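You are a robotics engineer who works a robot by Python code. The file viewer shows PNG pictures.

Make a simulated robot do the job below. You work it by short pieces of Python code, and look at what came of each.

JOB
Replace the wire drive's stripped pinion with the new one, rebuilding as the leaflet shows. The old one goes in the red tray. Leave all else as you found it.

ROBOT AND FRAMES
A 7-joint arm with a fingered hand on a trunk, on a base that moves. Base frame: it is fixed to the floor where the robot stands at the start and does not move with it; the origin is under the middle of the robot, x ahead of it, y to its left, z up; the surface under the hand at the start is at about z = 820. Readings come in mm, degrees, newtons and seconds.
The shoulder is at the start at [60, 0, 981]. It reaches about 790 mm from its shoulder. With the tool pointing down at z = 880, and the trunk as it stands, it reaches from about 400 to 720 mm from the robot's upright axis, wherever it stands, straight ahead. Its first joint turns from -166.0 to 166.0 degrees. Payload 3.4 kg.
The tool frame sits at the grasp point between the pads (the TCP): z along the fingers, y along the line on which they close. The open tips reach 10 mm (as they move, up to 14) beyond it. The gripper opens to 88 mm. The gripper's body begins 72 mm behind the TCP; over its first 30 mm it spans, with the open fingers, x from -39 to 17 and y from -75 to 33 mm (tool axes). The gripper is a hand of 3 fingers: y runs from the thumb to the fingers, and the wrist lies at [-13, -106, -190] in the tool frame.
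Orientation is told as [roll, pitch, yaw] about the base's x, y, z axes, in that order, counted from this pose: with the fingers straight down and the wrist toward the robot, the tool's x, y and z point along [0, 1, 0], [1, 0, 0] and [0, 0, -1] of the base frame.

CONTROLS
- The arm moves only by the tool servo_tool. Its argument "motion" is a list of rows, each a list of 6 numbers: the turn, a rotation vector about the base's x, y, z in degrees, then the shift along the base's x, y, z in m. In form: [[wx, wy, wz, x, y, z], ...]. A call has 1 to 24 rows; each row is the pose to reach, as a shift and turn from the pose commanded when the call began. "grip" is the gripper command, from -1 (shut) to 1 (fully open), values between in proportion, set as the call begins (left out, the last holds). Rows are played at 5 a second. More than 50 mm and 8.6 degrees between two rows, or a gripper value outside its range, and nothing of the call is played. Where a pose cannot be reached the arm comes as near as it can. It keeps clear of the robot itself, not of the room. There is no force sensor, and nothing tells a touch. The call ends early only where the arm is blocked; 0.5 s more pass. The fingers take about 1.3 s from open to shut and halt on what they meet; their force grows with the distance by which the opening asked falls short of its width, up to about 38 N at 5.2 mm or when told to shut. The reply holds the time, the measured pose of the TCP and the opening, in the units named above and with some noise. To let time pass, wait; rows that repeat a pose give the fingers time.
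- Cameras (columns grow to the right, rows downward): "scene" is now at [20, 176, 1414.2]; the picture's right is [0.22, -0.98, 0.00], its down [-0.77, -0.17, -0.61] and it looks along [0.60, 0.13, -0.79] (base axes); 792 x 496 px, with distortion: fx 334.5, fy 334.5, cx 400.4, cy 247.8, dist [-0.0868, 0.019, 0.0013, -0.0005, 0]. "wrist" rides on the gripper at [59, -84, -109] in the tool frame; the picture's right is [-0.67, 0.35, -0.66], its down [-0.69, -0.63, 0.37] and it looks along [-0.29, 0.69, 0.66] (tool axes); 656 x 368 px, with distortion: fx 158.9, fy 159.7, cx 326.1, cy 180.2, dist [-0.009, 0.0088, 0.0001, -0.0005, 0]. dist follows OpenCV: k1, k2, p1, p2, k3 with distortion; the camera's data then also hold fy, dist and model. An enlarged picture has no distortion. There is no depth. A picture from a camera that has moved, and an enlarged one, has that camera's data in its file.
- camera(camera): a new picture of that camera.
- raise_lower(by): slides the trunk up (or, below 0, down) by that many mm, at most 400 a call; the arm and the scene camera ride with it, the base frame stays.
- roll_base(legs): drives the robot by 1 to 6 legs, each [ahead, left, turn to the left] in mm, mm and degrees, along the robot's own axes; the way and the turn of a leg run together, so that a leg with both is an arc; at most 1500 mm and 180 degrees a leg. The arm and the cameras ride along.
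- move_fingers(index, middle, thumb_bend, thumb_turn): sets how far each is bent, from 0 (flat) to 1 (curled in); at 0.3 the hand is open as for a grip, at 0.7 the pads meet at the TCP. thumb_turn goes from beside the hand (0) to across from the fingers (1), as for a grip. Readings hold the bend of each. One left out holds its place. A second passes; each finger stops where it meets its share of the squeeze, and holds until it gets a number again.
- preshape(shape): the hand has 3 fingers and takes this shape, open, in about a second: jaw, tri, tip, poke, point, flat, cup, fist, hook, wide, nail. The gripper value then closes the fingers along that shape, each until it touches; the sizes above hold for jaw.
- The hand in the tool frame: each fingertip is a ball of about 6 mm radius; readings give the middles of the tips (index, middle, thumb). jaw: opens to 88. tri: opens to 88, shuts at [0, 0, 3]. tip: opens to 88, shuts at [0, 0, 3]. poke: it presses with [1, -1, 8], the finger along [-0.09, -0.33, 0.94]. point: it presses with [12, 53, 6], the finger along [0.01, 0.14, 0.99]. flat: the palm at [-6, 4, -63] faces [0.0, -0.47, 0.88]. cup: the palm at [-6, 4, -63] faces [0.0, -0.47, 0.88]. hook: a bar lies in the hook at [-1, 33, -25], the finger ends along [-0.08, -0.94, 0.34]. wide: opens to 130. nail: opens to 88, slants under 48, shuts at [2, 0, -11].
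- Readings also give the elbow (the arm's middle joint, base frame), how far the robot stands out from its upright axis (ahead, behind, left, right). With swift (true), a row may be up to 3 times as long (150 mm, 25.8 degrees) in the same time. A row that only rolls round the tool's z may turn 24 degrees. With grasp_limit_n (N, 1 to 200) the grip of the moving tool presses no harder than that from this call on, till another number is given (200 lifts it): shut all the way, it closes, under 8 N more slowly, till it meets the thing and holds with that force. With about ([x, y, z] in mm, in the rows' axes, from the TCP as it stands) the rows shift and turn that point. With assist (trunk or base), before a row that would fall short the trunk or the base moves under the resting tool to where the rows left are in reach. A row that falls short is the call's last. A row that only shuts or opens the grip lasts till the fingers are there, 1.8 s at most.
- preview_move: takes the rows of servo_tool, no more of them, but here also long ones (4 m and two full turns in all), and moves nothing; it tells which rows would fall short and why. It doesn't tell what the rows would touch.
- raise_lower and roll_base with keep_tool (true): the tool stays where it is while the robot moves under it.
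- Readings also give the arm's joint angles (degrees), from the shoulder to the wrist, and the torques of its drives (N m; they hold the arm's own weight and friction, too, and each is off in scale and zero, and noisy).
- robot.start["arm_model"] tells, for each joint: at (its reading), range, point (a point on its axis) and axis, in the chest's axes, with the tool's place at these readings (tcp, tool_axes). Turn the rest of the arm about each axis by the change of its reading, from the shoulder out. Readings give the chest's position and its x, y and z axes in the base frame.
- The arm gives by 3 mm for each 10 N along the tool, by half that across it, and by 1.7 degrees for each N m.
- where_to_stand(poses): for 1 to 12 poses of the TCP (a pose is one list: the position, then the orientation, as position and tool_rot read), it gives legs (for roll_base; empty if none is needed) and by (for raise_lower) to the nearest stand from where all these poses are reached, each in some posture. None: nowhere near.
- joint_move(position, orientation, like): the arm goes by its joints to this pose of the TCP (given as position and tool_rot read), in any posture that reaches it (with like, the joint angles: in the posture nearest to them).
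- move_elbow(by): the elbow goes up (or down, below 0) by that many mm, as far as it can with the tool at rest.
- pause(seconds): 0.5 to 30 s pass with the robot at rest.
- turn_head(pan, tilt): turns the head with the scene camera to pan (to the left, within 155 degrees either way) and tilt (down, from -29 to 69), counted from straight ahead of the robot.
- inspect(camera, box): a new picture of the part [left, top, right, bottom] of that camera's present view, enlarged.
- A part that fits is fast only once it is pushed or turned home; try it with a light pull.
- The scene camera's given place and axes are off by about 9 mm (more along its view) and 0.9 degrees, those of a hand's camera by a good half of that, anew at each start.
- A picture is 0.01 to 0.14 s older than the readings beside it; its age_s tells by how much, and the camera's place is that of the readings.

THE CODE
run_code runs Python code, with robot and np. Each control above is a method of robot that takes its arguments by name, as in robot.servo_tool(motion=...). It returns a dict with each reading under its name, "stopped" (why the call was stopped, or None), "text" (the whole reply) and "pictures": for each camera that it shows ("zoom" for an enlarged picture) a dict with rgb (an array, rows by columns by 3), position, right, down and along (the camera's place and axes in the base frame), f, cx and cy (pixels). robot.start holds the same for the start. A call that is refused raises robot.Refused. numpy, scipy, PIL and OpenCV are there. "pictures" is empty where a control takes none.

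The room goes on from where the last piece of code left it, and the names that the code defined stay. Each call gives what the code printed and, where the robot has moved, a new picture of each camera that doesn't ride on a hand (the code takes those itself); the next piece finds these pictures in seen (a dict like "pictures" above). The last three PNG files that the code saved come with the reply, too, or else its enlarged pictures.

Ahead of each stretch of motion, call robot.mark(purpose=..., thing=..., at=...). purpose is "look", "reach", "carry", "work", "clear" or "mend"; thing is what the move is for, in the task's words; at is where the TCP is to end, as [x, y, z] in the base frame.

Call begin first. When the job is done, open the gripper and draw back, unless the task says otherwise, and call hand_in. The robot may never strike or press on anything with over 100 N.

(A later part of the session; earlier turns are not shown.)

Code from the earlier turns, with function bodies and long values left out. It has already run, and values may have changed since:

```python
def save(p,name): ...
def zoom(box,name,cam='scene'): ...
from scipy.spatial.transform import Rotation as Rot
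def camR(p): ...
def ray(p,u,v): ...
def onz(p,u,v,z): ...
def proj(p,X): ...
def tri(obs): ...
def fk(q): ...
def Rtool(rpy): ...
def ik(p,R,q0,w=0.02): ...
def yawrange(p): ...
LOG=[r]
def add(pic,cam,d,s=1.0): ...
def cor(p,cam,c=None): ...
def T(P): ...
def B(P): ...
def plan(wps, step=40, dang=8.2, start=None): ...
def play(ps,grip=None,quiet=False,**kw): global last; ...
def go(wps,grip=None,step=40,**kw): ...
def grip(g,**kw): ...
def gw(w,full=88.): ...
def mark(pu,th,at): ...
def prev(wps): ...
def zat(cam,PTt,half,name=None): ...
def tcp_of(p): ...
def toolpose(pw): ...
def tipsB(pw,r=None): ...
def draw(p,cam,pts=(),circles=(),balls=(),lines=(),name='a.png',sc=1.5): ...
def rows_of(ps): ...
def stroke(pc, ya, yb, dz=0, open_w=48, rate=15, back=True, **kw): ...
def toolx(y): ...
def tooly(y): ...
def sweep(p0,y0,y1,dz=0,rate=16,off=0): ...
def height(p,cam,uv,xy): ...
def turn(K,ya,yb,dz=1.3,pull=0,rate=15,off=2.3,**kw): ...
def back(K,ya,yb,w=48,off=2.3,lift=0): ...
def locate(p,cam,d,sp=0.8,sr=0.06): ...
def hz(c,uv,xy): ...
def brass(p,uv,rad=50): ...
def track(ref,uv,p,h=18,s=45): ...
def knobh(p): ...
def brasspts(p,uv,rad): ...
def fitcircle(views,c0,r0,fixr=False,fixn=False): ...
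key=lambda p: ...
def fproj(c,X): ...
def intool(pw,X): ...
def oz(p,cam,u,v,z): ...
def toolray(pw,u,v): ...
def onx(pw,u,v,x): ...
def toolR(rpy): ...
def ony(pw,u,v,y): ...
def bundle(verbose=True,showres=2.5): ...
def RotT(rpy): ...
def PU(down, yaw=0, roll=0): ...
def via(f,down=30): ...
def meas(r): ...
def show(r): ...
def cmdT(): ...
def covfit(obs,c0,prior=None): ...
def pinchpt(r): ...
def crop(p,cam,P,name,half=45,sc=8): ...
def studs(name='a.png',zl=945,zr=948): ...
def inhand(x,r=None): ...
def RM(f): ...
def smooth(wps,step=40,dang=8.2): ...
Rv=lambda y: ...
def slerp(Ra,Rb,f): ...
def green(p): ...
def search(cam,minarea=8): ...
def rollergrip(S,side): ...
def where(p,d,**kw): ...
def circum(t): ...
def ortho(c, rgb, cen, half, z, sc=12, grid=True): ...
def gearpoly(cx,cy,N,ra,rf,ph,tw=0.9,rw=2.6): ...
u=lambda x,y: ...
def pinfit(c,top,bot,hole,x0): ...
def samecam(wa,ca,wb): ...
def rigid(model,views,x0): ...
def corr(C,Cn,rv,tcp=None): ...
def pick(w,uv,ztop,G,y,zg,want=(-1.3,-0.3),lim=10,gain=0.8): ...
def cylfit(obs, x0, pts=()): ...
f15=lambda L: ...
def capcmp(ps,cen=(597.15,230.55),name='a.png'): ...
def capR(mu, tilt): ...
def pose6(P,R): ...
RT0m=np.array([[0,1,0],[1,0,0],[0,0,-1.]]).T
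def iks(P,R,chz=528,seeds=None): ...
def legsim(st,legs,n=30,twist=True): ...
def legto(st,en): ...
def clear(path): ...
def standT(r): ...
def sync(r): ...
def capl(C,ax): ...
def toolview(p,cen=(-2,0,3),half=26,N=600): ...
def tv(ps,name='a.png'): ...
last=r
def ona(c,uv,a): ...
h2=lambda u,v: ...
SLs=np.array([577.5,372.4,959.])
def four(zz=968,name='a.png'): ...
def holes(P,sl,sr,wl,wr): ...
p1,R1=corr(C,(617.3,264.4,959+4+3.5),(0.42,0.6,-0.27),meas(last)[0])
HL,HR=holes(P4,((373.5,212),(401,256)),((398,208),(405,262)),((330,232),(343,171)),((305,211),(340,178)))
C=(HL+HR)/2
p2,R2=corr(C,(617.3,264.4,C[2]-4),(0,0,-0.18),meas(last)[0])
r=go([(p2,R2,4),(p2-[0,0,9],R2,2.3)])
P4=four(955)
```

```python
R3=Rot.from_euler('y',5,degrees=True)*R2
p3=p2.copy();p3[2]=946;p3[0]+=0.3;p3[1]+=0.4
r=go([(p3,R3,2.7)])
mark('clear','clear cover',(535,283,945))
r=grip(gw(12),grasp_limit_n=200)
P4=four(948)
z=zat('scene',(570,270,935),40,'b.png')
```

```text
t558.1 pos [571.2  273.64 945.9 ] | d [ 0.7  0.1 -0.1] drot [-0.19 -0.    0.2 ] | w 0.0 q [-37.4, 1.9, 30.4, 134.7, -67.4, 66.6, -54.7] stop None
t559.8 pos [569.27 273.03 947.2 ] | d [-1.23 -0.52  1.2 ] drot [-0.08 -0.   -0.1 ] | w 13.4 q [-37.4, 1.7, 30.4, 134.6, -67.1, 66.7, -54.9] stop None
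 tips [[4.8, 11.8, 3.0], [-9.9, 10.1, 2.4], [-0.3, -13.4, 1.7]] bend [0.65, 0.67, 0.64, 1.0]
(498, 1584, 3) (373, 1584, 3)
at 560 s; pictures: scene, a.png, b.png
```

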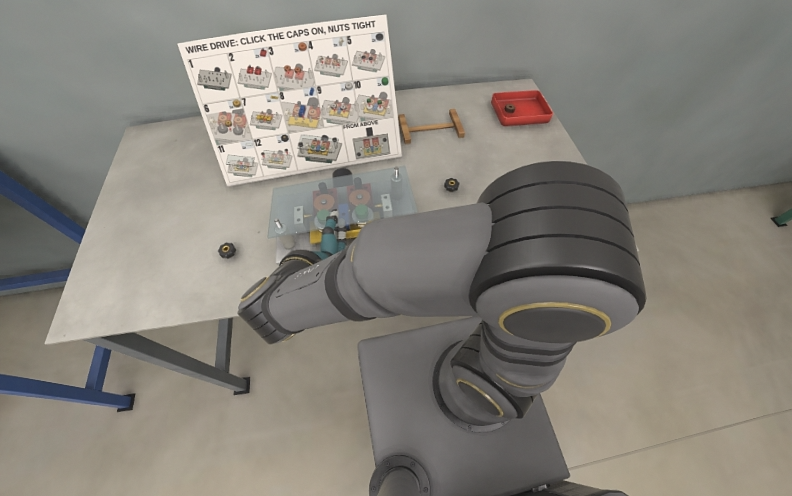

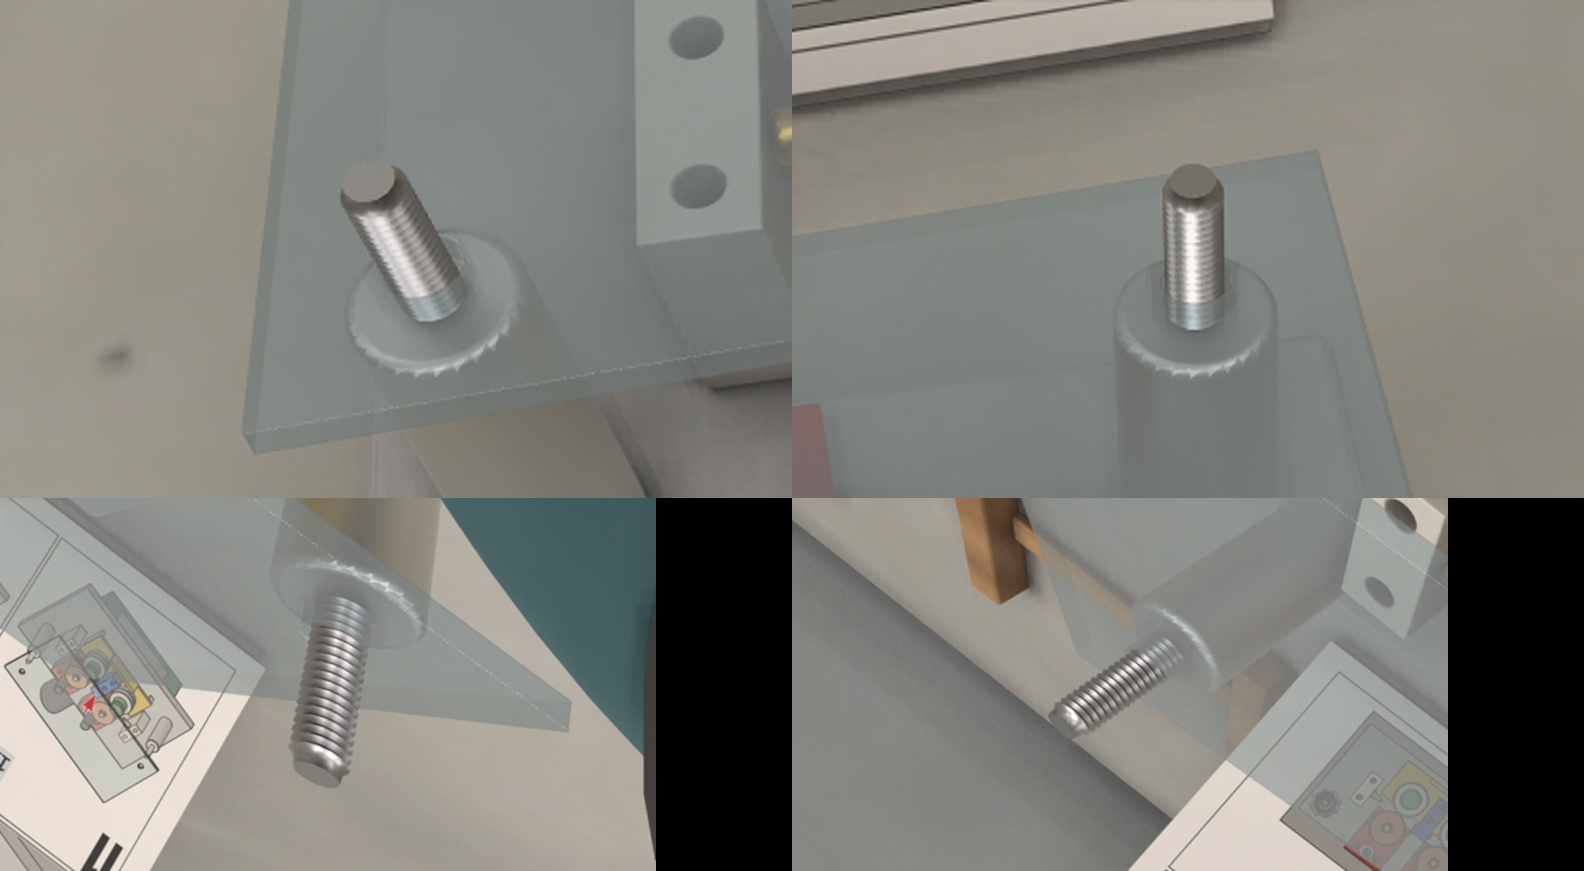

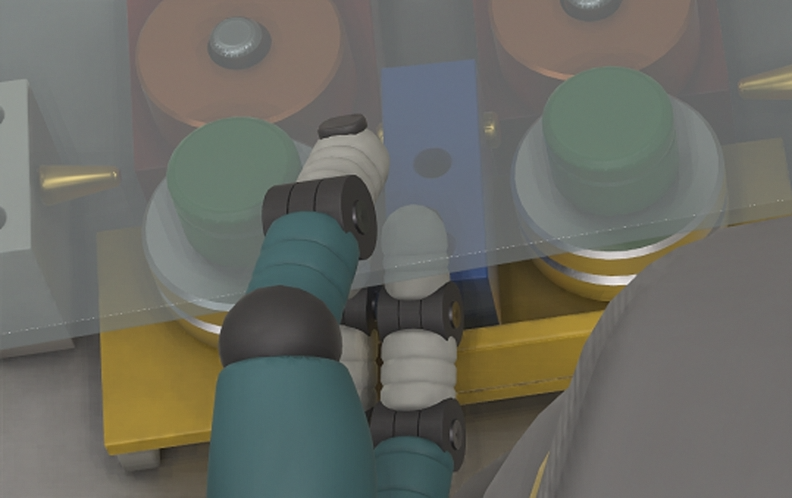

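```python
zl=zat('scene',(617.9,515.6,835),14,'a.png');zr=zat('scene',(703.5,24,835),14,'b.png')
for i,l in enumerate(LOG):
    if i<42:
        p,R=meas(l);print(i,l['clock'],p,round(R.as_euler('xyz',degrees=True)[2]),l['width'],l['fingertips'],l['joint angles'],l['joint torques'][-1])
```

```text
0 1.9 [ 678.21 -158.81 1076.5 ] 0 87.7 [[5.1, 49.2, 1.4], [-8.7, 50.0, 2.7], [0.1, -50.3, 1.9]] [30.9, 5.9, -11.3, 85.0, 28.2, 62.7, -49.0] 0.08
1 4.1 [ 655.24  154.45 1028.3 ] -35 56.3 [[4.8, 33.8, 2.8], [-8.9, 34.1, 2.9], [-0.1, -34.8, 3.1]] [28.9, -16.2, 46.6, 111.2, -20.6, 58.7, 61.3] 0.07
2 7.1 [659.09 159.43 996.8 ] -110 56.3 [[4.8, 33.8, 2.8], [-8.9, 34.1, 2.9], [-0.1, -34.8, 3.1]] [8.7, 26.0, 47.1, 81.6, -39.0, 112.0, 146.1] 0.07
3 8.3 [656.98 154.93 959.8 ] -110 56.3 [[4.8, 33.8, 2.8], [-8.9, 34.1, 2.9], [-0.1, -34.8, 3.1]] [9.5, 26.4, 45.8, 87.9, -38.6, 105.8, 148.5] 0.12
4 8.8 [659.31 154.9  957.2 ] -110 56.3 [[4.8, 33.8, 2.8], [-8.9, 34.1, 2.9], [-0.1, -34.8, 3.1]] [9.1, 27.0, 45.6, 87.5, -38.8, 105.8, 148.7] 0.14
5 11.0 [659.02 155.47 956.6 ] -109 18.5 [[5.2, 16.0, 4.1], [-9.9, 16.8, 3.2], [0.6, -18.1, 2.2]] [9.0, 27.1, 45.6, 87.4, -38.9, 105.7, 148.8] 0.07
6 15.4 [655.56 153.08 958.4 ] 150 18.3 [[6.0, 14.8, 2.3], [-8.9, 18.2, 2.6], [-0.6, -18.0, 1.8]] [-11.0, 28.5, -8.8, 76.9, 24.1, 106.7, -147.3] -0.32
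7 20.1 [657.22 157.81 959.4 ] -110 47.8 [[5.1, 30.0, 2.7], [-9.0, 30.2, 2.9], [0.3, -31.4, 3.0]] [8.3, 27.0, 45.4, 87.0, -38.4, 106.4, 149.5] 0.13
8 21.7 [657.78 157.49 959.  ] -110 23.4 [[4.3, 19.9, 3.0], [-9.2, 17.7, 3.0], [0.9, -17.7, 1.6]] [8.3, 27.1, 45.4, 87.0, -38.5, 106.3, 149.4] 0.07
9 26.2 [657.14 153.34 960.4 ] 150 18.8 [[2.5, 18.6, 3.0], [-10.9, 15.9, 3.5], [1.8, -17.2, 1.7]] [-10.3, 28.2, -7.8, 76.7, 24.0, 106.6, -147.2] -0.21
10 30.8 [659.85 156.61 958.6 ] -110 47.8 [[5.0, 30.0, 3.6], [-8.9, 30.3, 3.5], [-0.3, -30.4, 1.9]] [12.1, 28.7, 50.4, 87.0, -40.4, 107.3, 150.2] 0.14
11 32.7 [658.33 155.96 959.  ] -110 17.8 [[6.2, 17.0, 2.8], [-9.6, 17.5, 2.4], [-1.8, -18.0, 3.3]] [12.1, 28.7, 50.4, 87.1, -40.4, 107.3, 150.2] 0.18
12 37.3 [658.34 157.79 959.4 ] 150 16.5 [[4.6, 16.7, 3.3], [-9.9, 14.1, 3.1], [3.0, -18.4, 3.2]] [-9.9, 28.1, -6.7, 76.5, 23.5, 106.8, -146.5] 0.24
13 42.0 [659.28 157.63 961.1 ] -110 48.5 [[5.1, 30.7, 4.2], [-9.2, 30.2, 3.1], [-0.4, -31.4, 2.1]] [10.2, 27.8, 47.8, 86.2, -39.5, 107.4, 149.2] 0.12
14 43.7 [660.18 156.46 962.1 ] -110 20.8 [[5.1, 16.2, 2.3], [-9.7, 17.4, 2.5], [0.9, -17.9, 1.9]] [10.3, 27.8, 47.8, 86.3, -39.6, 107.3, 149.0] 0.06
15 48.3 [655.61 154.   964.  ] 150 19.4 [[5.6, 14.3, 3.0], [-7.6, 16.7, 2.8], [1.6, -17.5, 1.8]] [-11.2, 27.6, -9.0, 76.8, 24.1, 107.2, -147.1] 0.04
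16 53.1 [658.07 155.11 963.3 ] -110 47.6 [[5.0, 29.9, 3.9], [-8.5, 29.6, 4.0], [-0.4, -30.7, 1.8]] [10.4, 27.6, 47.8, 86.3, -39.4, 107.5, 149.1] 0.13
17 55.0 [660.28 154.56 961.6 ] -110 20.6 [[0.2, 16.5, 3.1], [-9.7, 14.1, 3.6], [3.2, -19.4, 1.6]] [10.5, 27.6, 47.7, 86.5, -39.4, 107.3, 149.1] 0.02
18 58.8 [654.45 155.54 966.3 ] 150 18.4 [[4.5, 13.6, 2.5], [-11.4, 14.0, 3.8], [3.2, -18.0, 2.6]] [-10.3, 27.7, -7.6, 75.9, 23.6, 107.9, -146.3] -0.01
19 63.3 [700.75  29.82 848.8 ] 30 19.1 [[4.6, 14.6, 2.2], [-10.1, 15.8, 2.9], [3.2, -18.0, 2.6]] [-3.3, 13.8, -23.3, 120.7, 62.3, 36.9, -97.1] 0.07
20 64.4 [703.17  30.52 838.7 ] 30 19.7 [[6.2, 12.7, 3.2], [-9.9, 18.0, 3.1], [-0.5, -17.8, 2.9]] [-2.7, 15.1, -22.5, 121.2, 65.0, 35.8, -99.6] 0.06
21 67.4 [696.93  47.74 942.3 ] 15 48.4 [[5.2, 30.0, 2.5], [-8.3, 31.3, 2.7], [0.4, -31.2, 1.8]] [-11.4, -4.1, -22.8, 121.2, 27.8, 31.3, -46.5] 0.11
22 71.0 [580.59 370.79 991.9 ] -90 48.4 [[5.2, 30.0, 2.5], [-8.3, 31.3, 2.7], [0.4, -31.2, 1.8]] [-54.9, 34.4, 1.6, 60.7, -22.4, 115.3, 142.3] 0.06
23 72.2 [579.72 371.77 960.2 ] -88 48.4 [[5.2, 30.0, 2.5], [-8.3, 31.3, 2.7], [0.4, -31.2, 1.8]] [-55.1, 34.2, 2.0, 67.2, -22.5, 109.1, 143.3] 0.14
24 73.9 [580.43 372.39 959.2 ] -88 22.0 [[4.8, 16.0, 3.0], [-9.7, 17.0, 2.7], [0.6, -18.2, 1.5]] [-55.1, 34.3, 1.9, 67.1, -22.5, 109.1, 143.4] 0.01
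25 78.1 [575.41 368.94 959.4 ] 165 17.4 [[4.6, 14.2, 3.0], [-11.0, 14.7, 3.0], [3.5, -17.8, 2.3]] [-43.5, 32.7, -11.4, 70.0, 33.4, 103.2, -131.9] -0.05
26 82.8 [578.88 371.33 958.9 ] -88 47.6 [[5.1, 30.6, 3.0], [-8.5, 29.5, 4.7], [0.2, -30.6, 1.6]] [-56.2, 34.0, 0.3, 67.6, -22.0, 108.7, 143.3] 0.12
27 84.6 [578.5  371.77 958.6 ] -88 21.4 [[4.2, 16.8, 2.7], [-9.3, 17.0, 3.0], [0.2, -19.5, 2.2]] [-56.3, 34.0, 0.4, 67.6, -22.0, 108.7, 143.3] 0.13
28 88.1 [576.61 368.43 960.1 ] 165 17.9 [[5.2, 14.8, 2.8], [-9.2, 16.5, 3.4], [1.5, -16.6, 3.0]] [-43.7, 32.7, -12.1, 70.0, 33.7, 103.4, -132.8] -0.14
29 92.8 [579.52 371.74 960.8 ] -88 48.1 [[5.2, 29.7, 3.3], [-8.7, 29.6, 3.3], [0.0, -30.8, 2.2]] [-55.9, 34.0, 0.8, 67.4, -22.2, 108.9, 143.3] 0.14
30 94.7 [580.13 372.34 960.1 ] -88 19.6 [[4.9, 16.2, 3.2], [-8.8, 17.5, 3.2], [1.2, -18.8, 1.5]] [-55.9, 34.1, 0.8, 67.3, -22.3, 108.8, 143.2] 0.04
31 98.3 [576.93 368.99 960.7 ] 165 19.6 [[5.2, 14.6, 1.3], [-7.8, 16.6, 3.1], [2.2, -18.1, 2.3]] [-43.8, 32.7, -12.1, 70.0, 33.8, 103.5, -132.2] 0.01
32 103.1 [579.98 372.01 963.4 ] -88 47.5 [[5.0, 29.7, 3.5], [-9.2, 30.0, 4.1], [-0.2, -30.6, 1.9]] [-55.9, 34.2, 0.7, 66.7, -22.1, 109.4, 142.8] 0.07
33 104.9 [579.48 372.64 961.9 ] -88 20.1 [[3.5, 17.0, 3.1], [-11.2, 15.7, 2.9], [0.7, -19.1, 1.6]] [-55.9, 34.3, 0.7, 66.7, -22.1, 109.3, 142.6] 0.12
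34 108.7 [577.16 373.18 963.7 ] 165 18.0 [[5.1, 16.7, 2.9], [-10.6, 14.5, 2.8], [1.9, -18.3, 1.8]] [-44.2, 32.7, -12.6, 69.4, 34.1, 103.7, -132.5] 0.31
35 113.5 [579.05 373.99 963.8 ] -88 48.6 [[5.5, 30.3, 3.9], [-8.9, 29.5, 4.8], [0.1, -30.8, 2.8]] [-55.9, 34.4, 0.7, 66.2, -22.1, 109.8, 143.1] 0.06
36 115.3 [579.63 373.58 963.3 ] -88 19.3 [[5.8, 16.1, 2.9], [-9.4, 16.8, 4.1], [1.7, -18.2, 2.4]] [-55.9, 34.4, 0.7, 66.3, -22.1, 109.6, 142.9] 0.05
37 119.0 [576.94 368.89 965.4 ] 165 17.6 [[6.4, 13.6, 3.0], [-9.8, 18.3, 3.2], [-1.7, -17.3, 2.9]] [-43.4, 32.6, -11.5, 69.1, 33.5, 104.0, -131.5] -0.04
38 119.7 [576.8  370.38 974.1 ] 165 17.6 [[6.4, 13.6, 3.0], [-9.8, 18.3, 3.2], [-1.7, -17.3, 2.9]] [-43.2, 32.7, -11.3, 67.9, 33.5, 105.1, -130.9] 0.02
39 124.3 [610.96 517.24 849.7 ] 40 17.2 [[4.8, 13.0, 2.4], [-8.3, 15.2, 3.6], [3.3, -17.3, 2.0]] [-88.4, 38.7, -42.7, 92.6, 33.5, 23.6, -6.3] 0.09
40 125.8 [609.82 519.89 839.1 ] 40 18.4 [[4.8, 13.0, 2.4], [-10.3, 17.4, 3.6], [-2.4, -17.3, 1.0]] [-87.8, 40.0, -41.7, 92.6, 34.1, 22.2, -6.2] 0.08
41 128.8 [611.11 510.07 928.5 ] 32 52.3 [[5.0, 32.4, 4.4], [-9.6, 31.9, 3.4], [-0.2, -32.7, 2.2]] [-99.5, 36.3, -58.3, 88.2, 26.8, 36.7, 7.8] 0.16
at 560 s; pictures: a.png, b.png
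```

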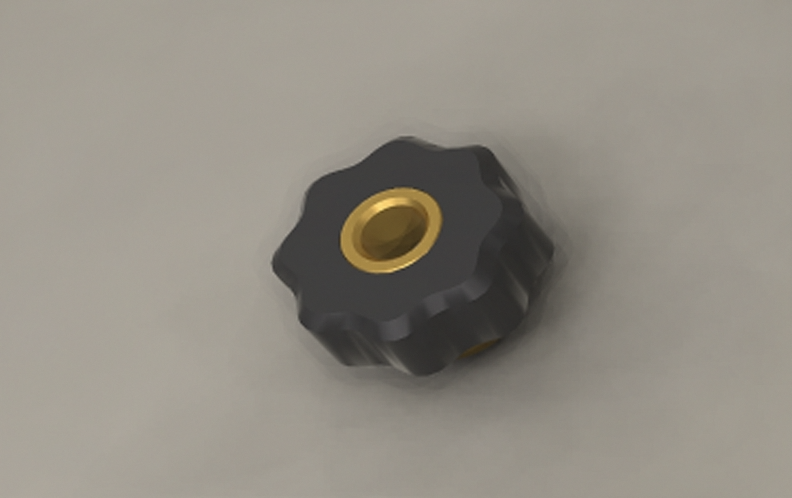

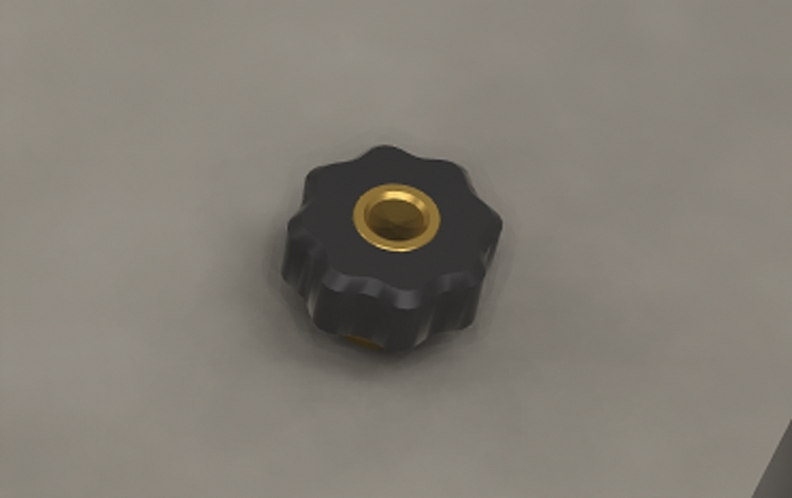

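```python
NL=oz(zl,'s',391.5,230,841.7);NR=oz(zr,'s',396.5,217,841.7);print(NL,NR)
yp=120
GL=NL+2.0*np.array(toolx(yp));GL[2]=838.3
p,R=cmdT();tz=(R.as_matrix()@RT0m)[:,2];print(tz)
out=[(p-32*np.array([tz[0],tz[1],0])+[0,0,-1.5],R,6)]
toN=[((528,300,975),slerp(R,Rv(164),0.2),20),((548,390,1005),slerp(R,Rv(164),0.65),30),((595,485,975),135,30),((GL[0],GL[1],890),yp,30),((GL[0],GL[1],860),yp,12)]
toS=[((GL[0],GL[1],838),yp),((610,490,960),135),((578,375,1000),165),((578,372,963),165),((578,372,963),80),((578,372,963),0),((578,372,963),-88)]
prev(out+toN+toS)
```

```text
[617.18 513.81 841.7 ] [704.5   23.45 841.7 ]
[ 0.96 -0.26  0.07]
every row is in reach
fingertips at the last pose, as now bent (base frame): [[634.0, 262.0, 959.0], [619.0, 266.0, 960.0], [632.0, 288.0, 960.0]]
at 560 s; pictures: scene
```

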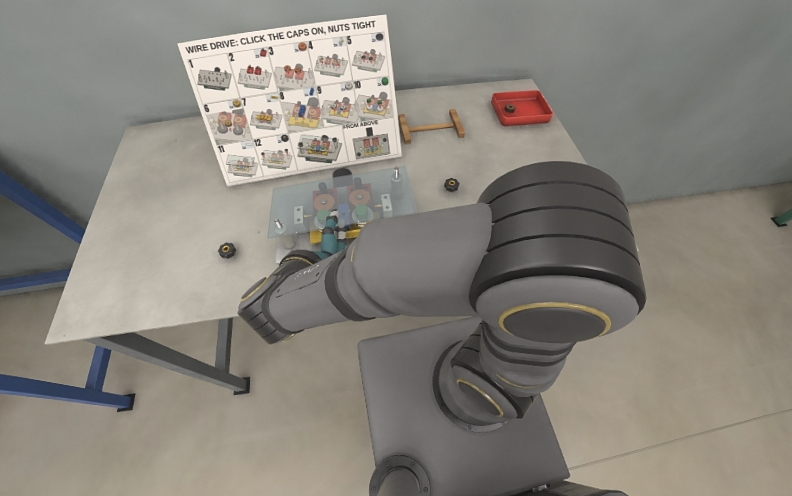

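```python
yp=60
GL=NL+2.0*np.array(toolx(yp));GL[2]=838.3
toN=[((528,300,975),slerp(R,Rv(164),0.2),20),((545,385,1008),slerp(R,Rv(140),0.6),30),((590,480,1000),105,30),((GL[0]-3,GL[1],930),66,30),((GL[0],GL[1],880),yp,25),((GL[0],GL[1],858),yp,11)]
prev(out+toN+[((GL[0],GL[1],838),yp),((615,510,930),65),((600,460,1000),110),((578,375,1005),165)]+toS[3:])
go(out,quiet=True)
mark('reach','knob nut',GL)
r=go(toN,grip=gw(46))
w=zat('wrist',NL,50,'w.png');print(tcp_of(w),GL)
z=zat('scene',(617,264,940),105,'a.png')
```

```text
every row is in reach
fingertips at the last pose, as now bent (base frame): [[634.0, 262.0, 959.0], [619.0, 266.0, 960.0], [632.0, 288.0, 960.0]]
t567.7 pos [617.65 515.38 854.6 ] | d [ 2.19  0.57 -3.4 ] drot [0.05 0.09 0.  ] | w 44.5 q [-42.8, 30.4, 5.7, 93.1, 11.2, 20.6, -20.3] stop None
(array([618.99, 515.52, 853.4 ]), array([ 0.11,  0.18, 60.04])) [615.45 514.81 838.3 ]
at 568 s; pictures: scene, w.png, a.png
```

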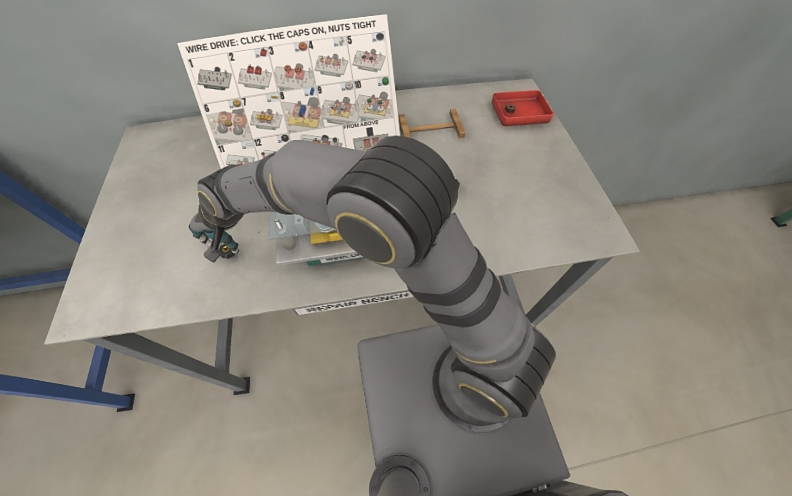

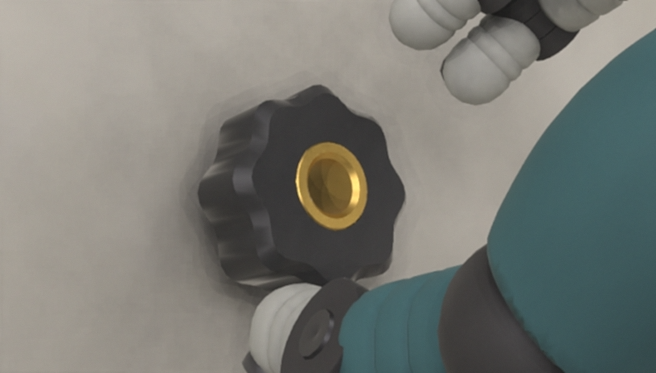

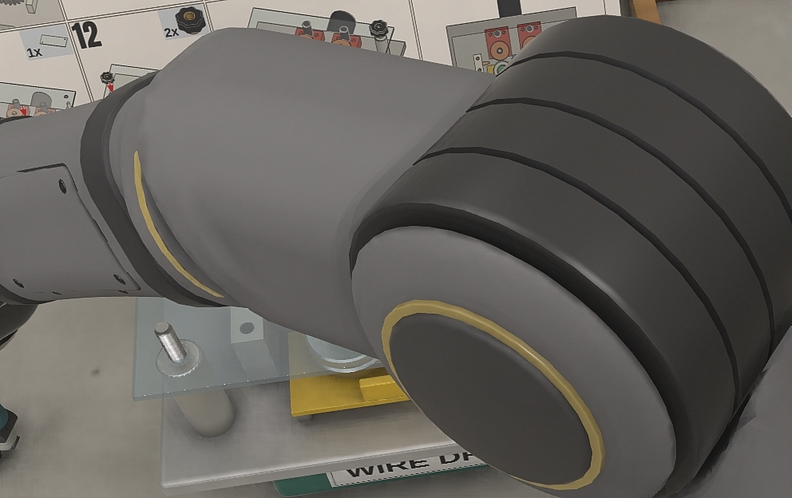

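```python
G2=pick(w,(331.5,186),841.7,GL.copy(),60,839.6,want=(-1.7,-0.3),lim=10,gain=0.7)
WN=zat('wrist',NL,42,'w.png');print(tcp_of(WN))
z=zat('scene',NL,18,'a.png')
```

```text
[617.48 514.34 841.7 ] [ 0.69 -1.75 11.72]
t569.0 pos [613.18 514.15 839.3 ] | d [-0.31 -0.61 -0.3 ] drot [0.05 0.09 0.  ] | w 44.5 q [-42.4, 31.5, 6.4, 94.7, 11.4, 17.8, -20.8] stop None
t570.4 pos [613.02 513.92 838.9 ] | d [-0.48 -0.84 -0.7 ] drot [0.05 0.09 0.  ] | w 27.1 q [-42.4, 31.5, 6.4, 94.8, 11.4, 17.7, -20.8] stop None
 tips [[4.5, 18.5, 2.8], [-9.3, 18.7, 2.6], [0.1, -19.4, 1.6]] bend [0.58, 0.59, 0.58, 1.0]
(array([614.44, 513.31, 836.72]), array([ 0.06,  0.  , 60.11]))
at 570 s; pictures: scene, w.png, a.png
```

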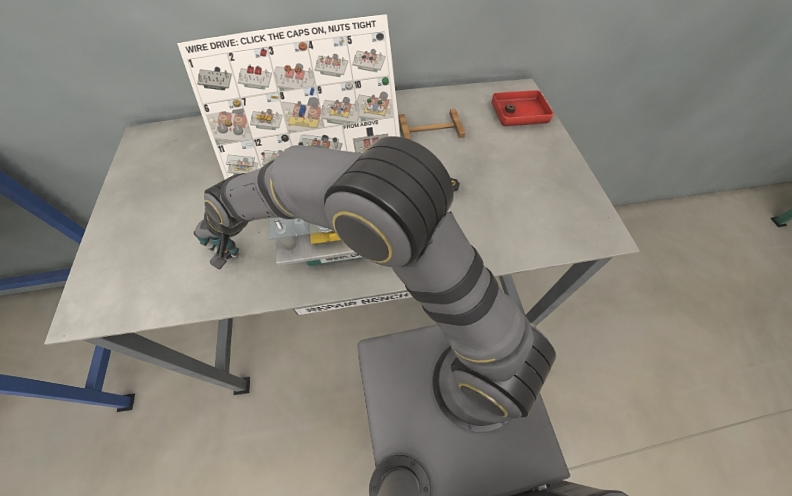

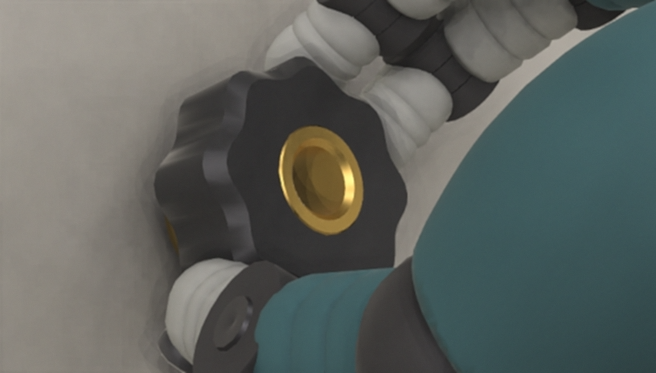

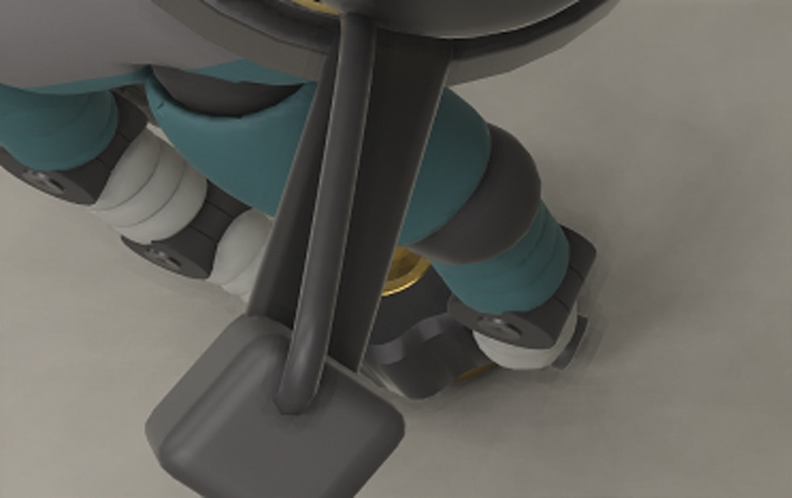

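```python
y=165
K=SLs+2.3*np.array(toolx(y))+0.3*np.array(tooly(y))
mark('carry','knob nut',(K[0],K[1],963))
r=go([((G2[0],G2[1],856),60,9),((612,508,935),68,30),((600,455,1000),118,30),((580,385,1012),160,25),((K[0],K[1],1002),y,10),((K[0],K[1],989),y,6.5)])
print(r['fingertips'],T(r['elbow']))
w=zat('wrist',(577,372,970),60,'w.png');print(tcp_of(w))
z=zat('scene',(577.5,372.4,968),24,'a.png')
```

```text
t575.5 pos [576.48 368.61 986.8 ] | d [-0.13 -1.65 -2.2 ] drot [-0.22 -0.05  0.1 ] | w 24.2 q [-14.2, 34.1, 29.7, 65.9, 15.4, 103.3, -119.6] stop None
[[4.5, 18.5, 2.8], [-10.3, 17.8, 3.3], [0.1, -19.4, 1.6]] [ 449.96  150.27 1176.5 ]
(array([577.55, 369.73, 987.45]), array([  0.09,   0.23, 165.22]))
at 575 s; pictures: scene, w.png, a.png
```

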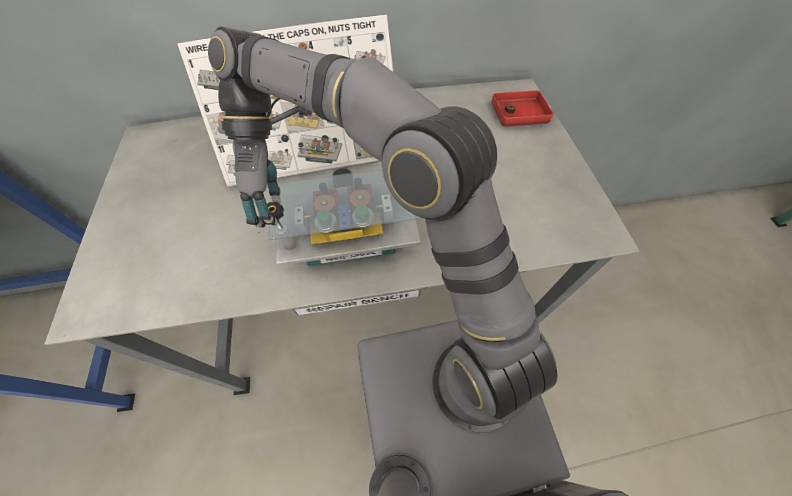

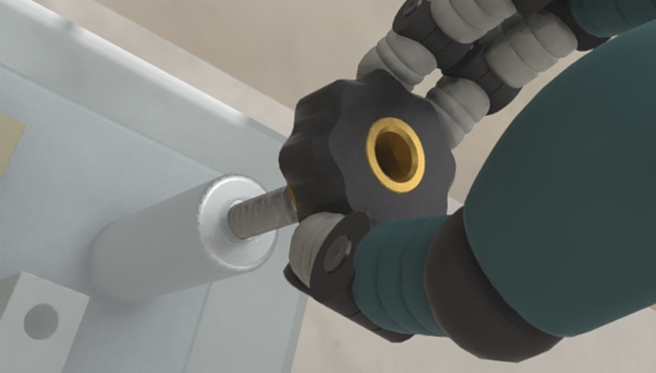

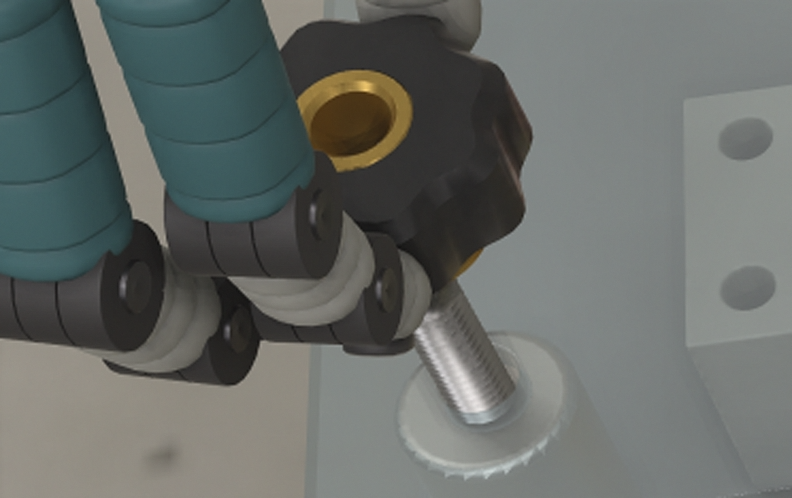

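```python
cs=cor(z,'s');cw=cor(w,'w')
N_=tri([(cs,353,120),(cw,395.5,154.5)]);P_=tri([(cs,482,399),(cw,240,221)]);print(T(N_[0]),N_[1],T(P_[0]),P_[1])
w1=zat('wrist',cmdT()[0],42,'t.jpg')
tv([WN,w1])
ring=lambda p,uv,rad:[tuple(u) for u in brasspts(p,uv,rad)]
pts=ring(w,(395.5,154.5),55)
print(fitcircle([(cw,pts)],T(N_[0]),7,fixr=False))
ptsN=ring(WN,(321,180),75);print(fitcircle([(cor(WN,'w'),ptsN)],NL,7,fixr=False))
draw(z,'s',lines=[[(577.5,372.4,935.3),(577.5,372.4,991)]],circles=[((577.5,372.4,990.5),7),((577.5,372.4,968.5),7.5),((577.5,372.4,935.3),10)],name='b.png')
```

```text
[576.98 369.29 992.51] [np.float64(0.36395478888675153), np.float64(0.36395478888666766)] [577.66 372.31 937.19] [np.float64(0.10873773270652495), np.float64(0.10873773270663227)]
(array([ 611.41,  327.38, 1049.92]), array([-1.41,  0.12]), np.float64(3.337570833978393), np.float64(0.02610285475318199))
(array([545.02, 482.7 , 921.61]), array([-1.26,  0.86]), np.float64(1.9660250722381896), np.float64(0.0286226553329926))
at 575 s; pictures: a.png, b.png
```

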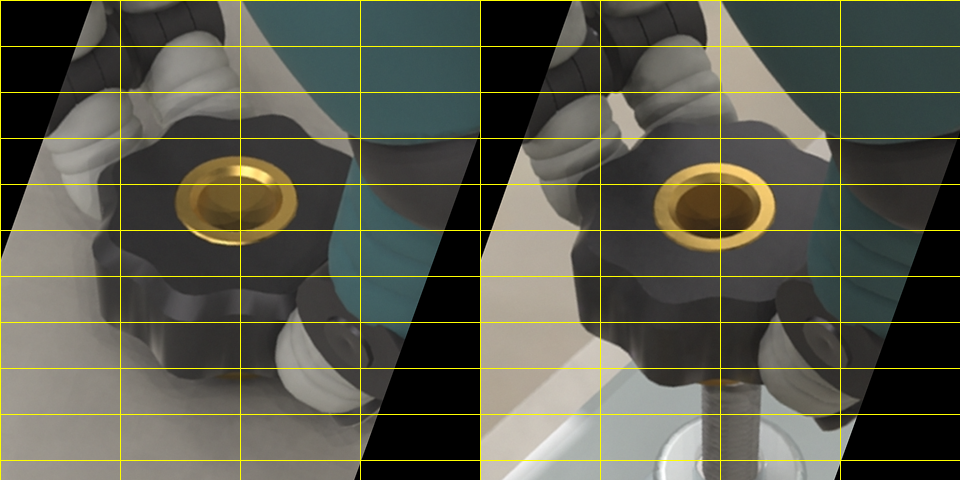

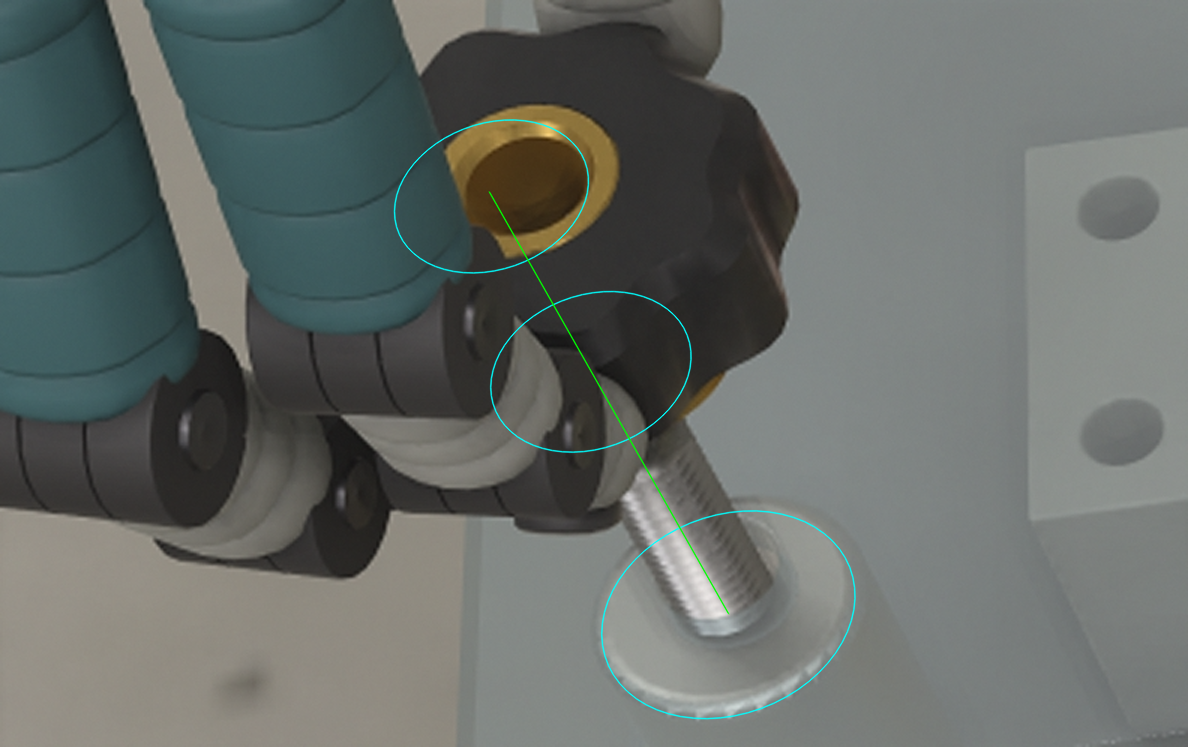

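```python
p1=cmdT()[0]+np.array([0.7,3.0,-8.5])
r=go([(p1,165,4.6)])
w=zat('wrist',(577,372,965),60,'w.png');print(tcp_of(w))
z=zat('scene',(577.5,372.4,962),24,'t.jpg')
zt=r['position'][2]+3.3
draw(z,'s',lines=[[(577.5,372.4,935.3),(577.5,372.4,zt)]],circles=[((577.5,372.4,zt),6.5),((577.5,372.4,935.3),10)],name='a.png')
```

```text
t576.4 pos [579.24 372.2  980.2 ] | d [ 1.93 -1.06 -0.3 ] drot [-0.12 -0.07 -0.  ] | w 24.2 q [-14.5, 34.9, 29.6, 66.2, 15.1, 102.3, -119.9] stop None
(array([579.31, 372.77, 979.76]), array([  0.16,   0.25, 165.05]))
at 576 s; pictures: scene, w.png, a.png
```

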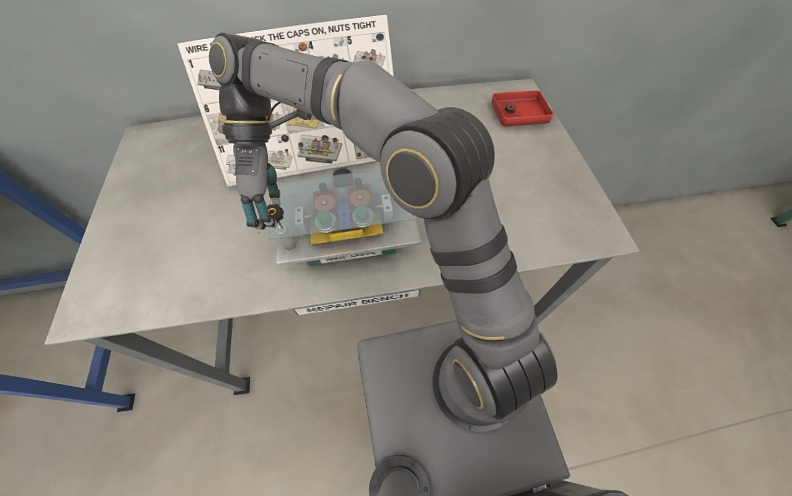

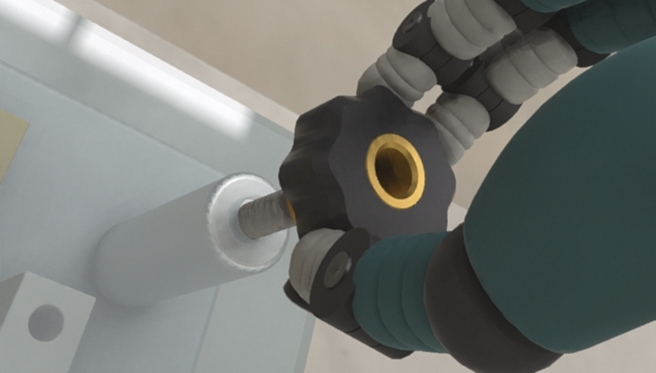

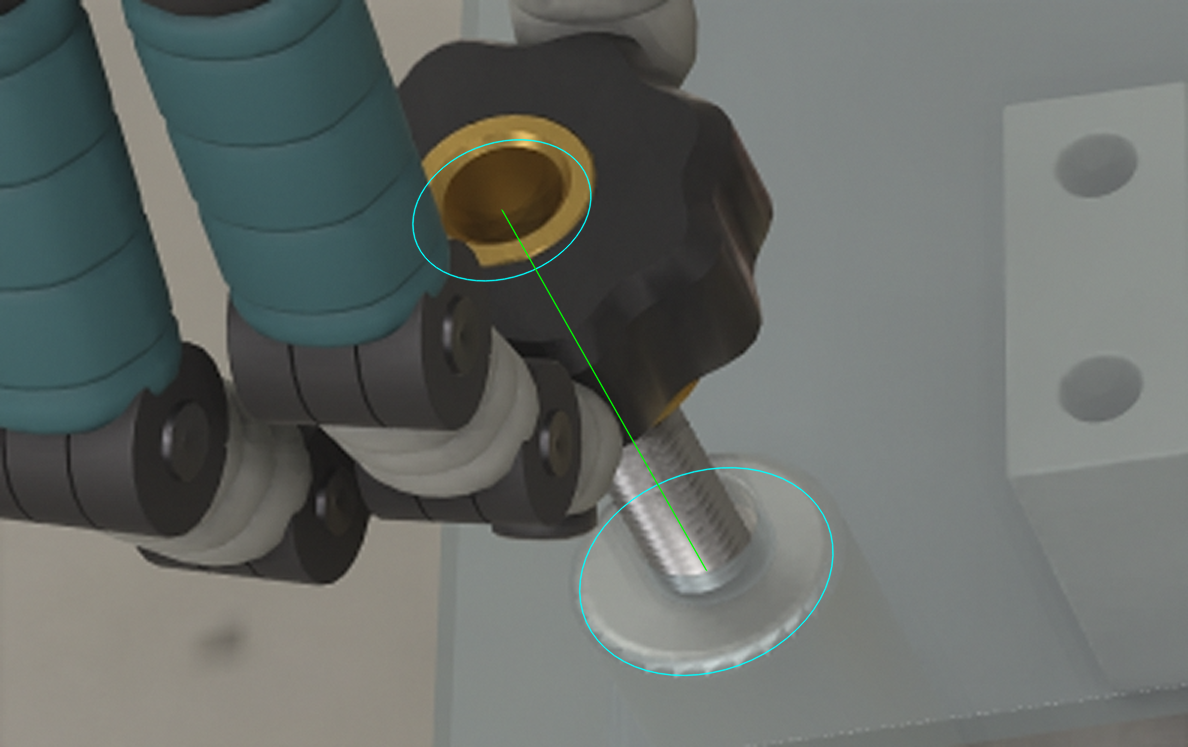

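```python
cs=cor(z,'s');cw=cor(w,'w')
N_=tri([(cs,503/1.5,191/1.5),(cw,396,171)]);P_=tri([(cs,705/1.5,559/1.5),(cw,251,221)]);d=T(N_[0])-T(P_[0]);print(T(N_[0]),T(P_[0]),d)
assert np.linalg.norm(d[:2])<3
p2=p1-np.r_[0.85*d[:2],0]
r=go([((p2[0],p2[1],978.5),165,3),((p2[0],p2[1],970),165,2.2)])
print(r['fingertips'])
w=zat('wrist',(577,372,960),60,'w.png');print(tcp_of(w))
z=zat('scene',(577.5,372.4,958),24,'t.jpg')
zt=r['position'][2]+3.3
draw(z,'s',lines=[[(577.5,372.4,935.3),(577.5,372.4,zt)]],circles=[((577.5,372.4,zt),6.5),((577.5,372.4,935.3),10)],name='a.png')
```

```text
[578.6  372.44 984.6 ] [577.94 372.65 936.49] [ 0.66 -0.21 48.11]
t578.4 pos [578.68 374.44 970.3 ] | d [1.92 1.   0.3 ] drot [-0.24 -0.14 -0.  ] | w 24.3 q [-14.4, 35.0, 29.5, 68.0, 14.8, 100.4, -120.5] stop None
[[4.5, 18.5, 2.8], [-10.3, 17.8, 3.3], [-0.2, -19.0, 3.3]]
(array([577.54, 373.34, 968.93]), array([  0.2 ,   0.31, 165.01]))
at 578 s; pictures: scene, w.png, a.png
```

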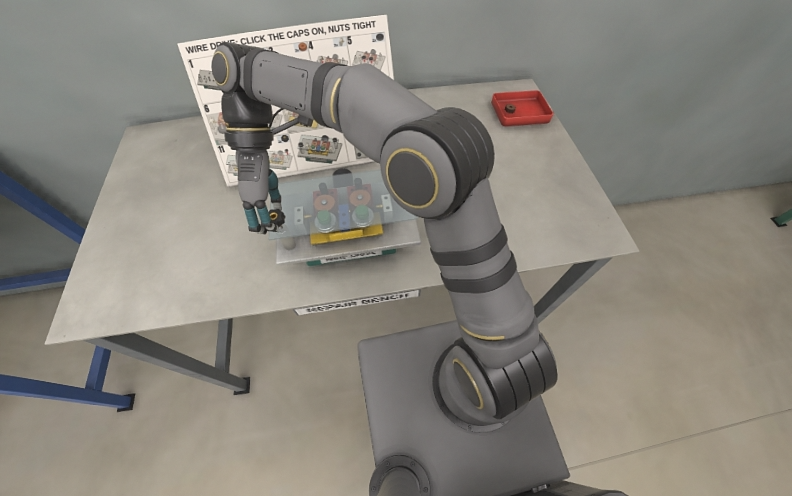

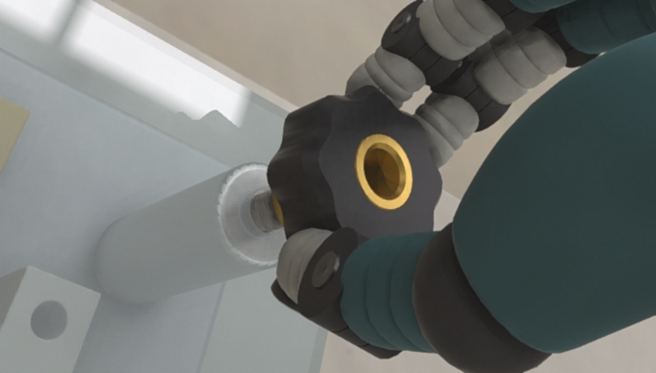

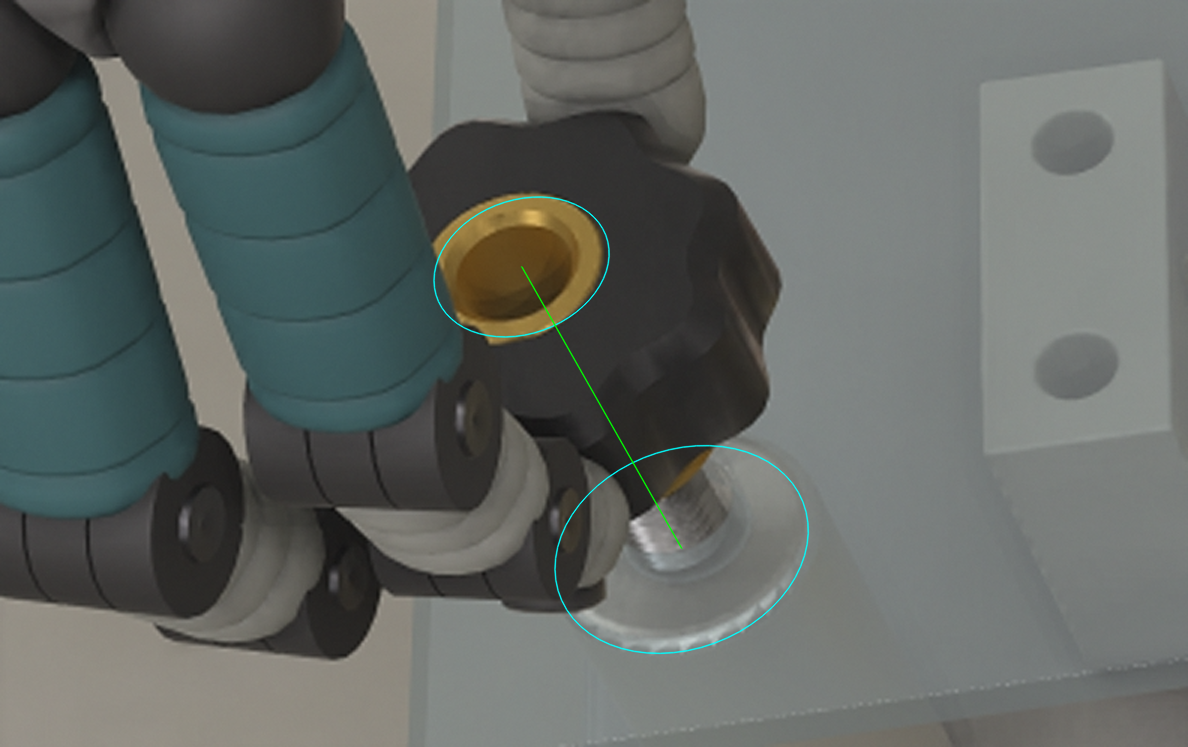

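```python
KL=np.array([576.8,374.0,961.3])
mark('work','knob nut',KL)
q=KL+1.8*np.array(toolx(165))
r=go([((p2[0],p2[1]-0.5,965),165,2.6),(q,165,2)],grip=-1,grasp_limit_n=18)
w0=zat('wrist',(577,372,960),42,'w0.jpg');z0=zat('scene',(577.5,372.4,955),24,'a.png');print(tcp_of(w0),oz(z0,'s',*brass(z0,fproj(cor(z0,'s'),B(np.array([577.5,372.4,966])))[0],90),966))
r=play(sweep(KL,165,-88,dz=-0.9,rate=15,off=1.8));print(r['fingertips'],r['joint torques'])
w1=zat('wrist',(577,372,960),42,'w.jpg');z1=zat('scene',(577.5,372.4,955),24,'b.png');print(tcp_of(w1))
tv([w0,w1],'w.png')
```

```text
t579.7 pos [576.07 372.39 961.9 ] | d [-0.26  0.13  0.6 ] drot [-0.05 -0.19  0.  ] | w 24.0 q [-14.0, 34.8, 29.5, 69.9, 14.8, 98.9, -121.3] stop None
(array([577.81, 372.45, 961.15]), array([  0.08,   0.18, 165.04])) [578.08 371.77 966.  ]
t584.0 pos [577.4  374.23 960.7 ] | d [-1.2   0.17  0.3 ] drot [-0.21  0.19  0.1 ] | w 23.5 q [-32.3, 36.5, 33.8, 68.9, -36.1, 113.5, 152.0] stop None
[[2.3, 18.4, 2.6], [-8.8, 17.6, 3.0], [1.9, -18.7, 1.2]] [-0.58, -8.84, 1.92, -4.51, -0.03, -0.4, 0.12]
(array([577.41, 375.1 , 959.75]), array([ -0.23,  -0.08, -87.84]))
at 584 s; pictures: scene, a.png, b.png, w.png
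```

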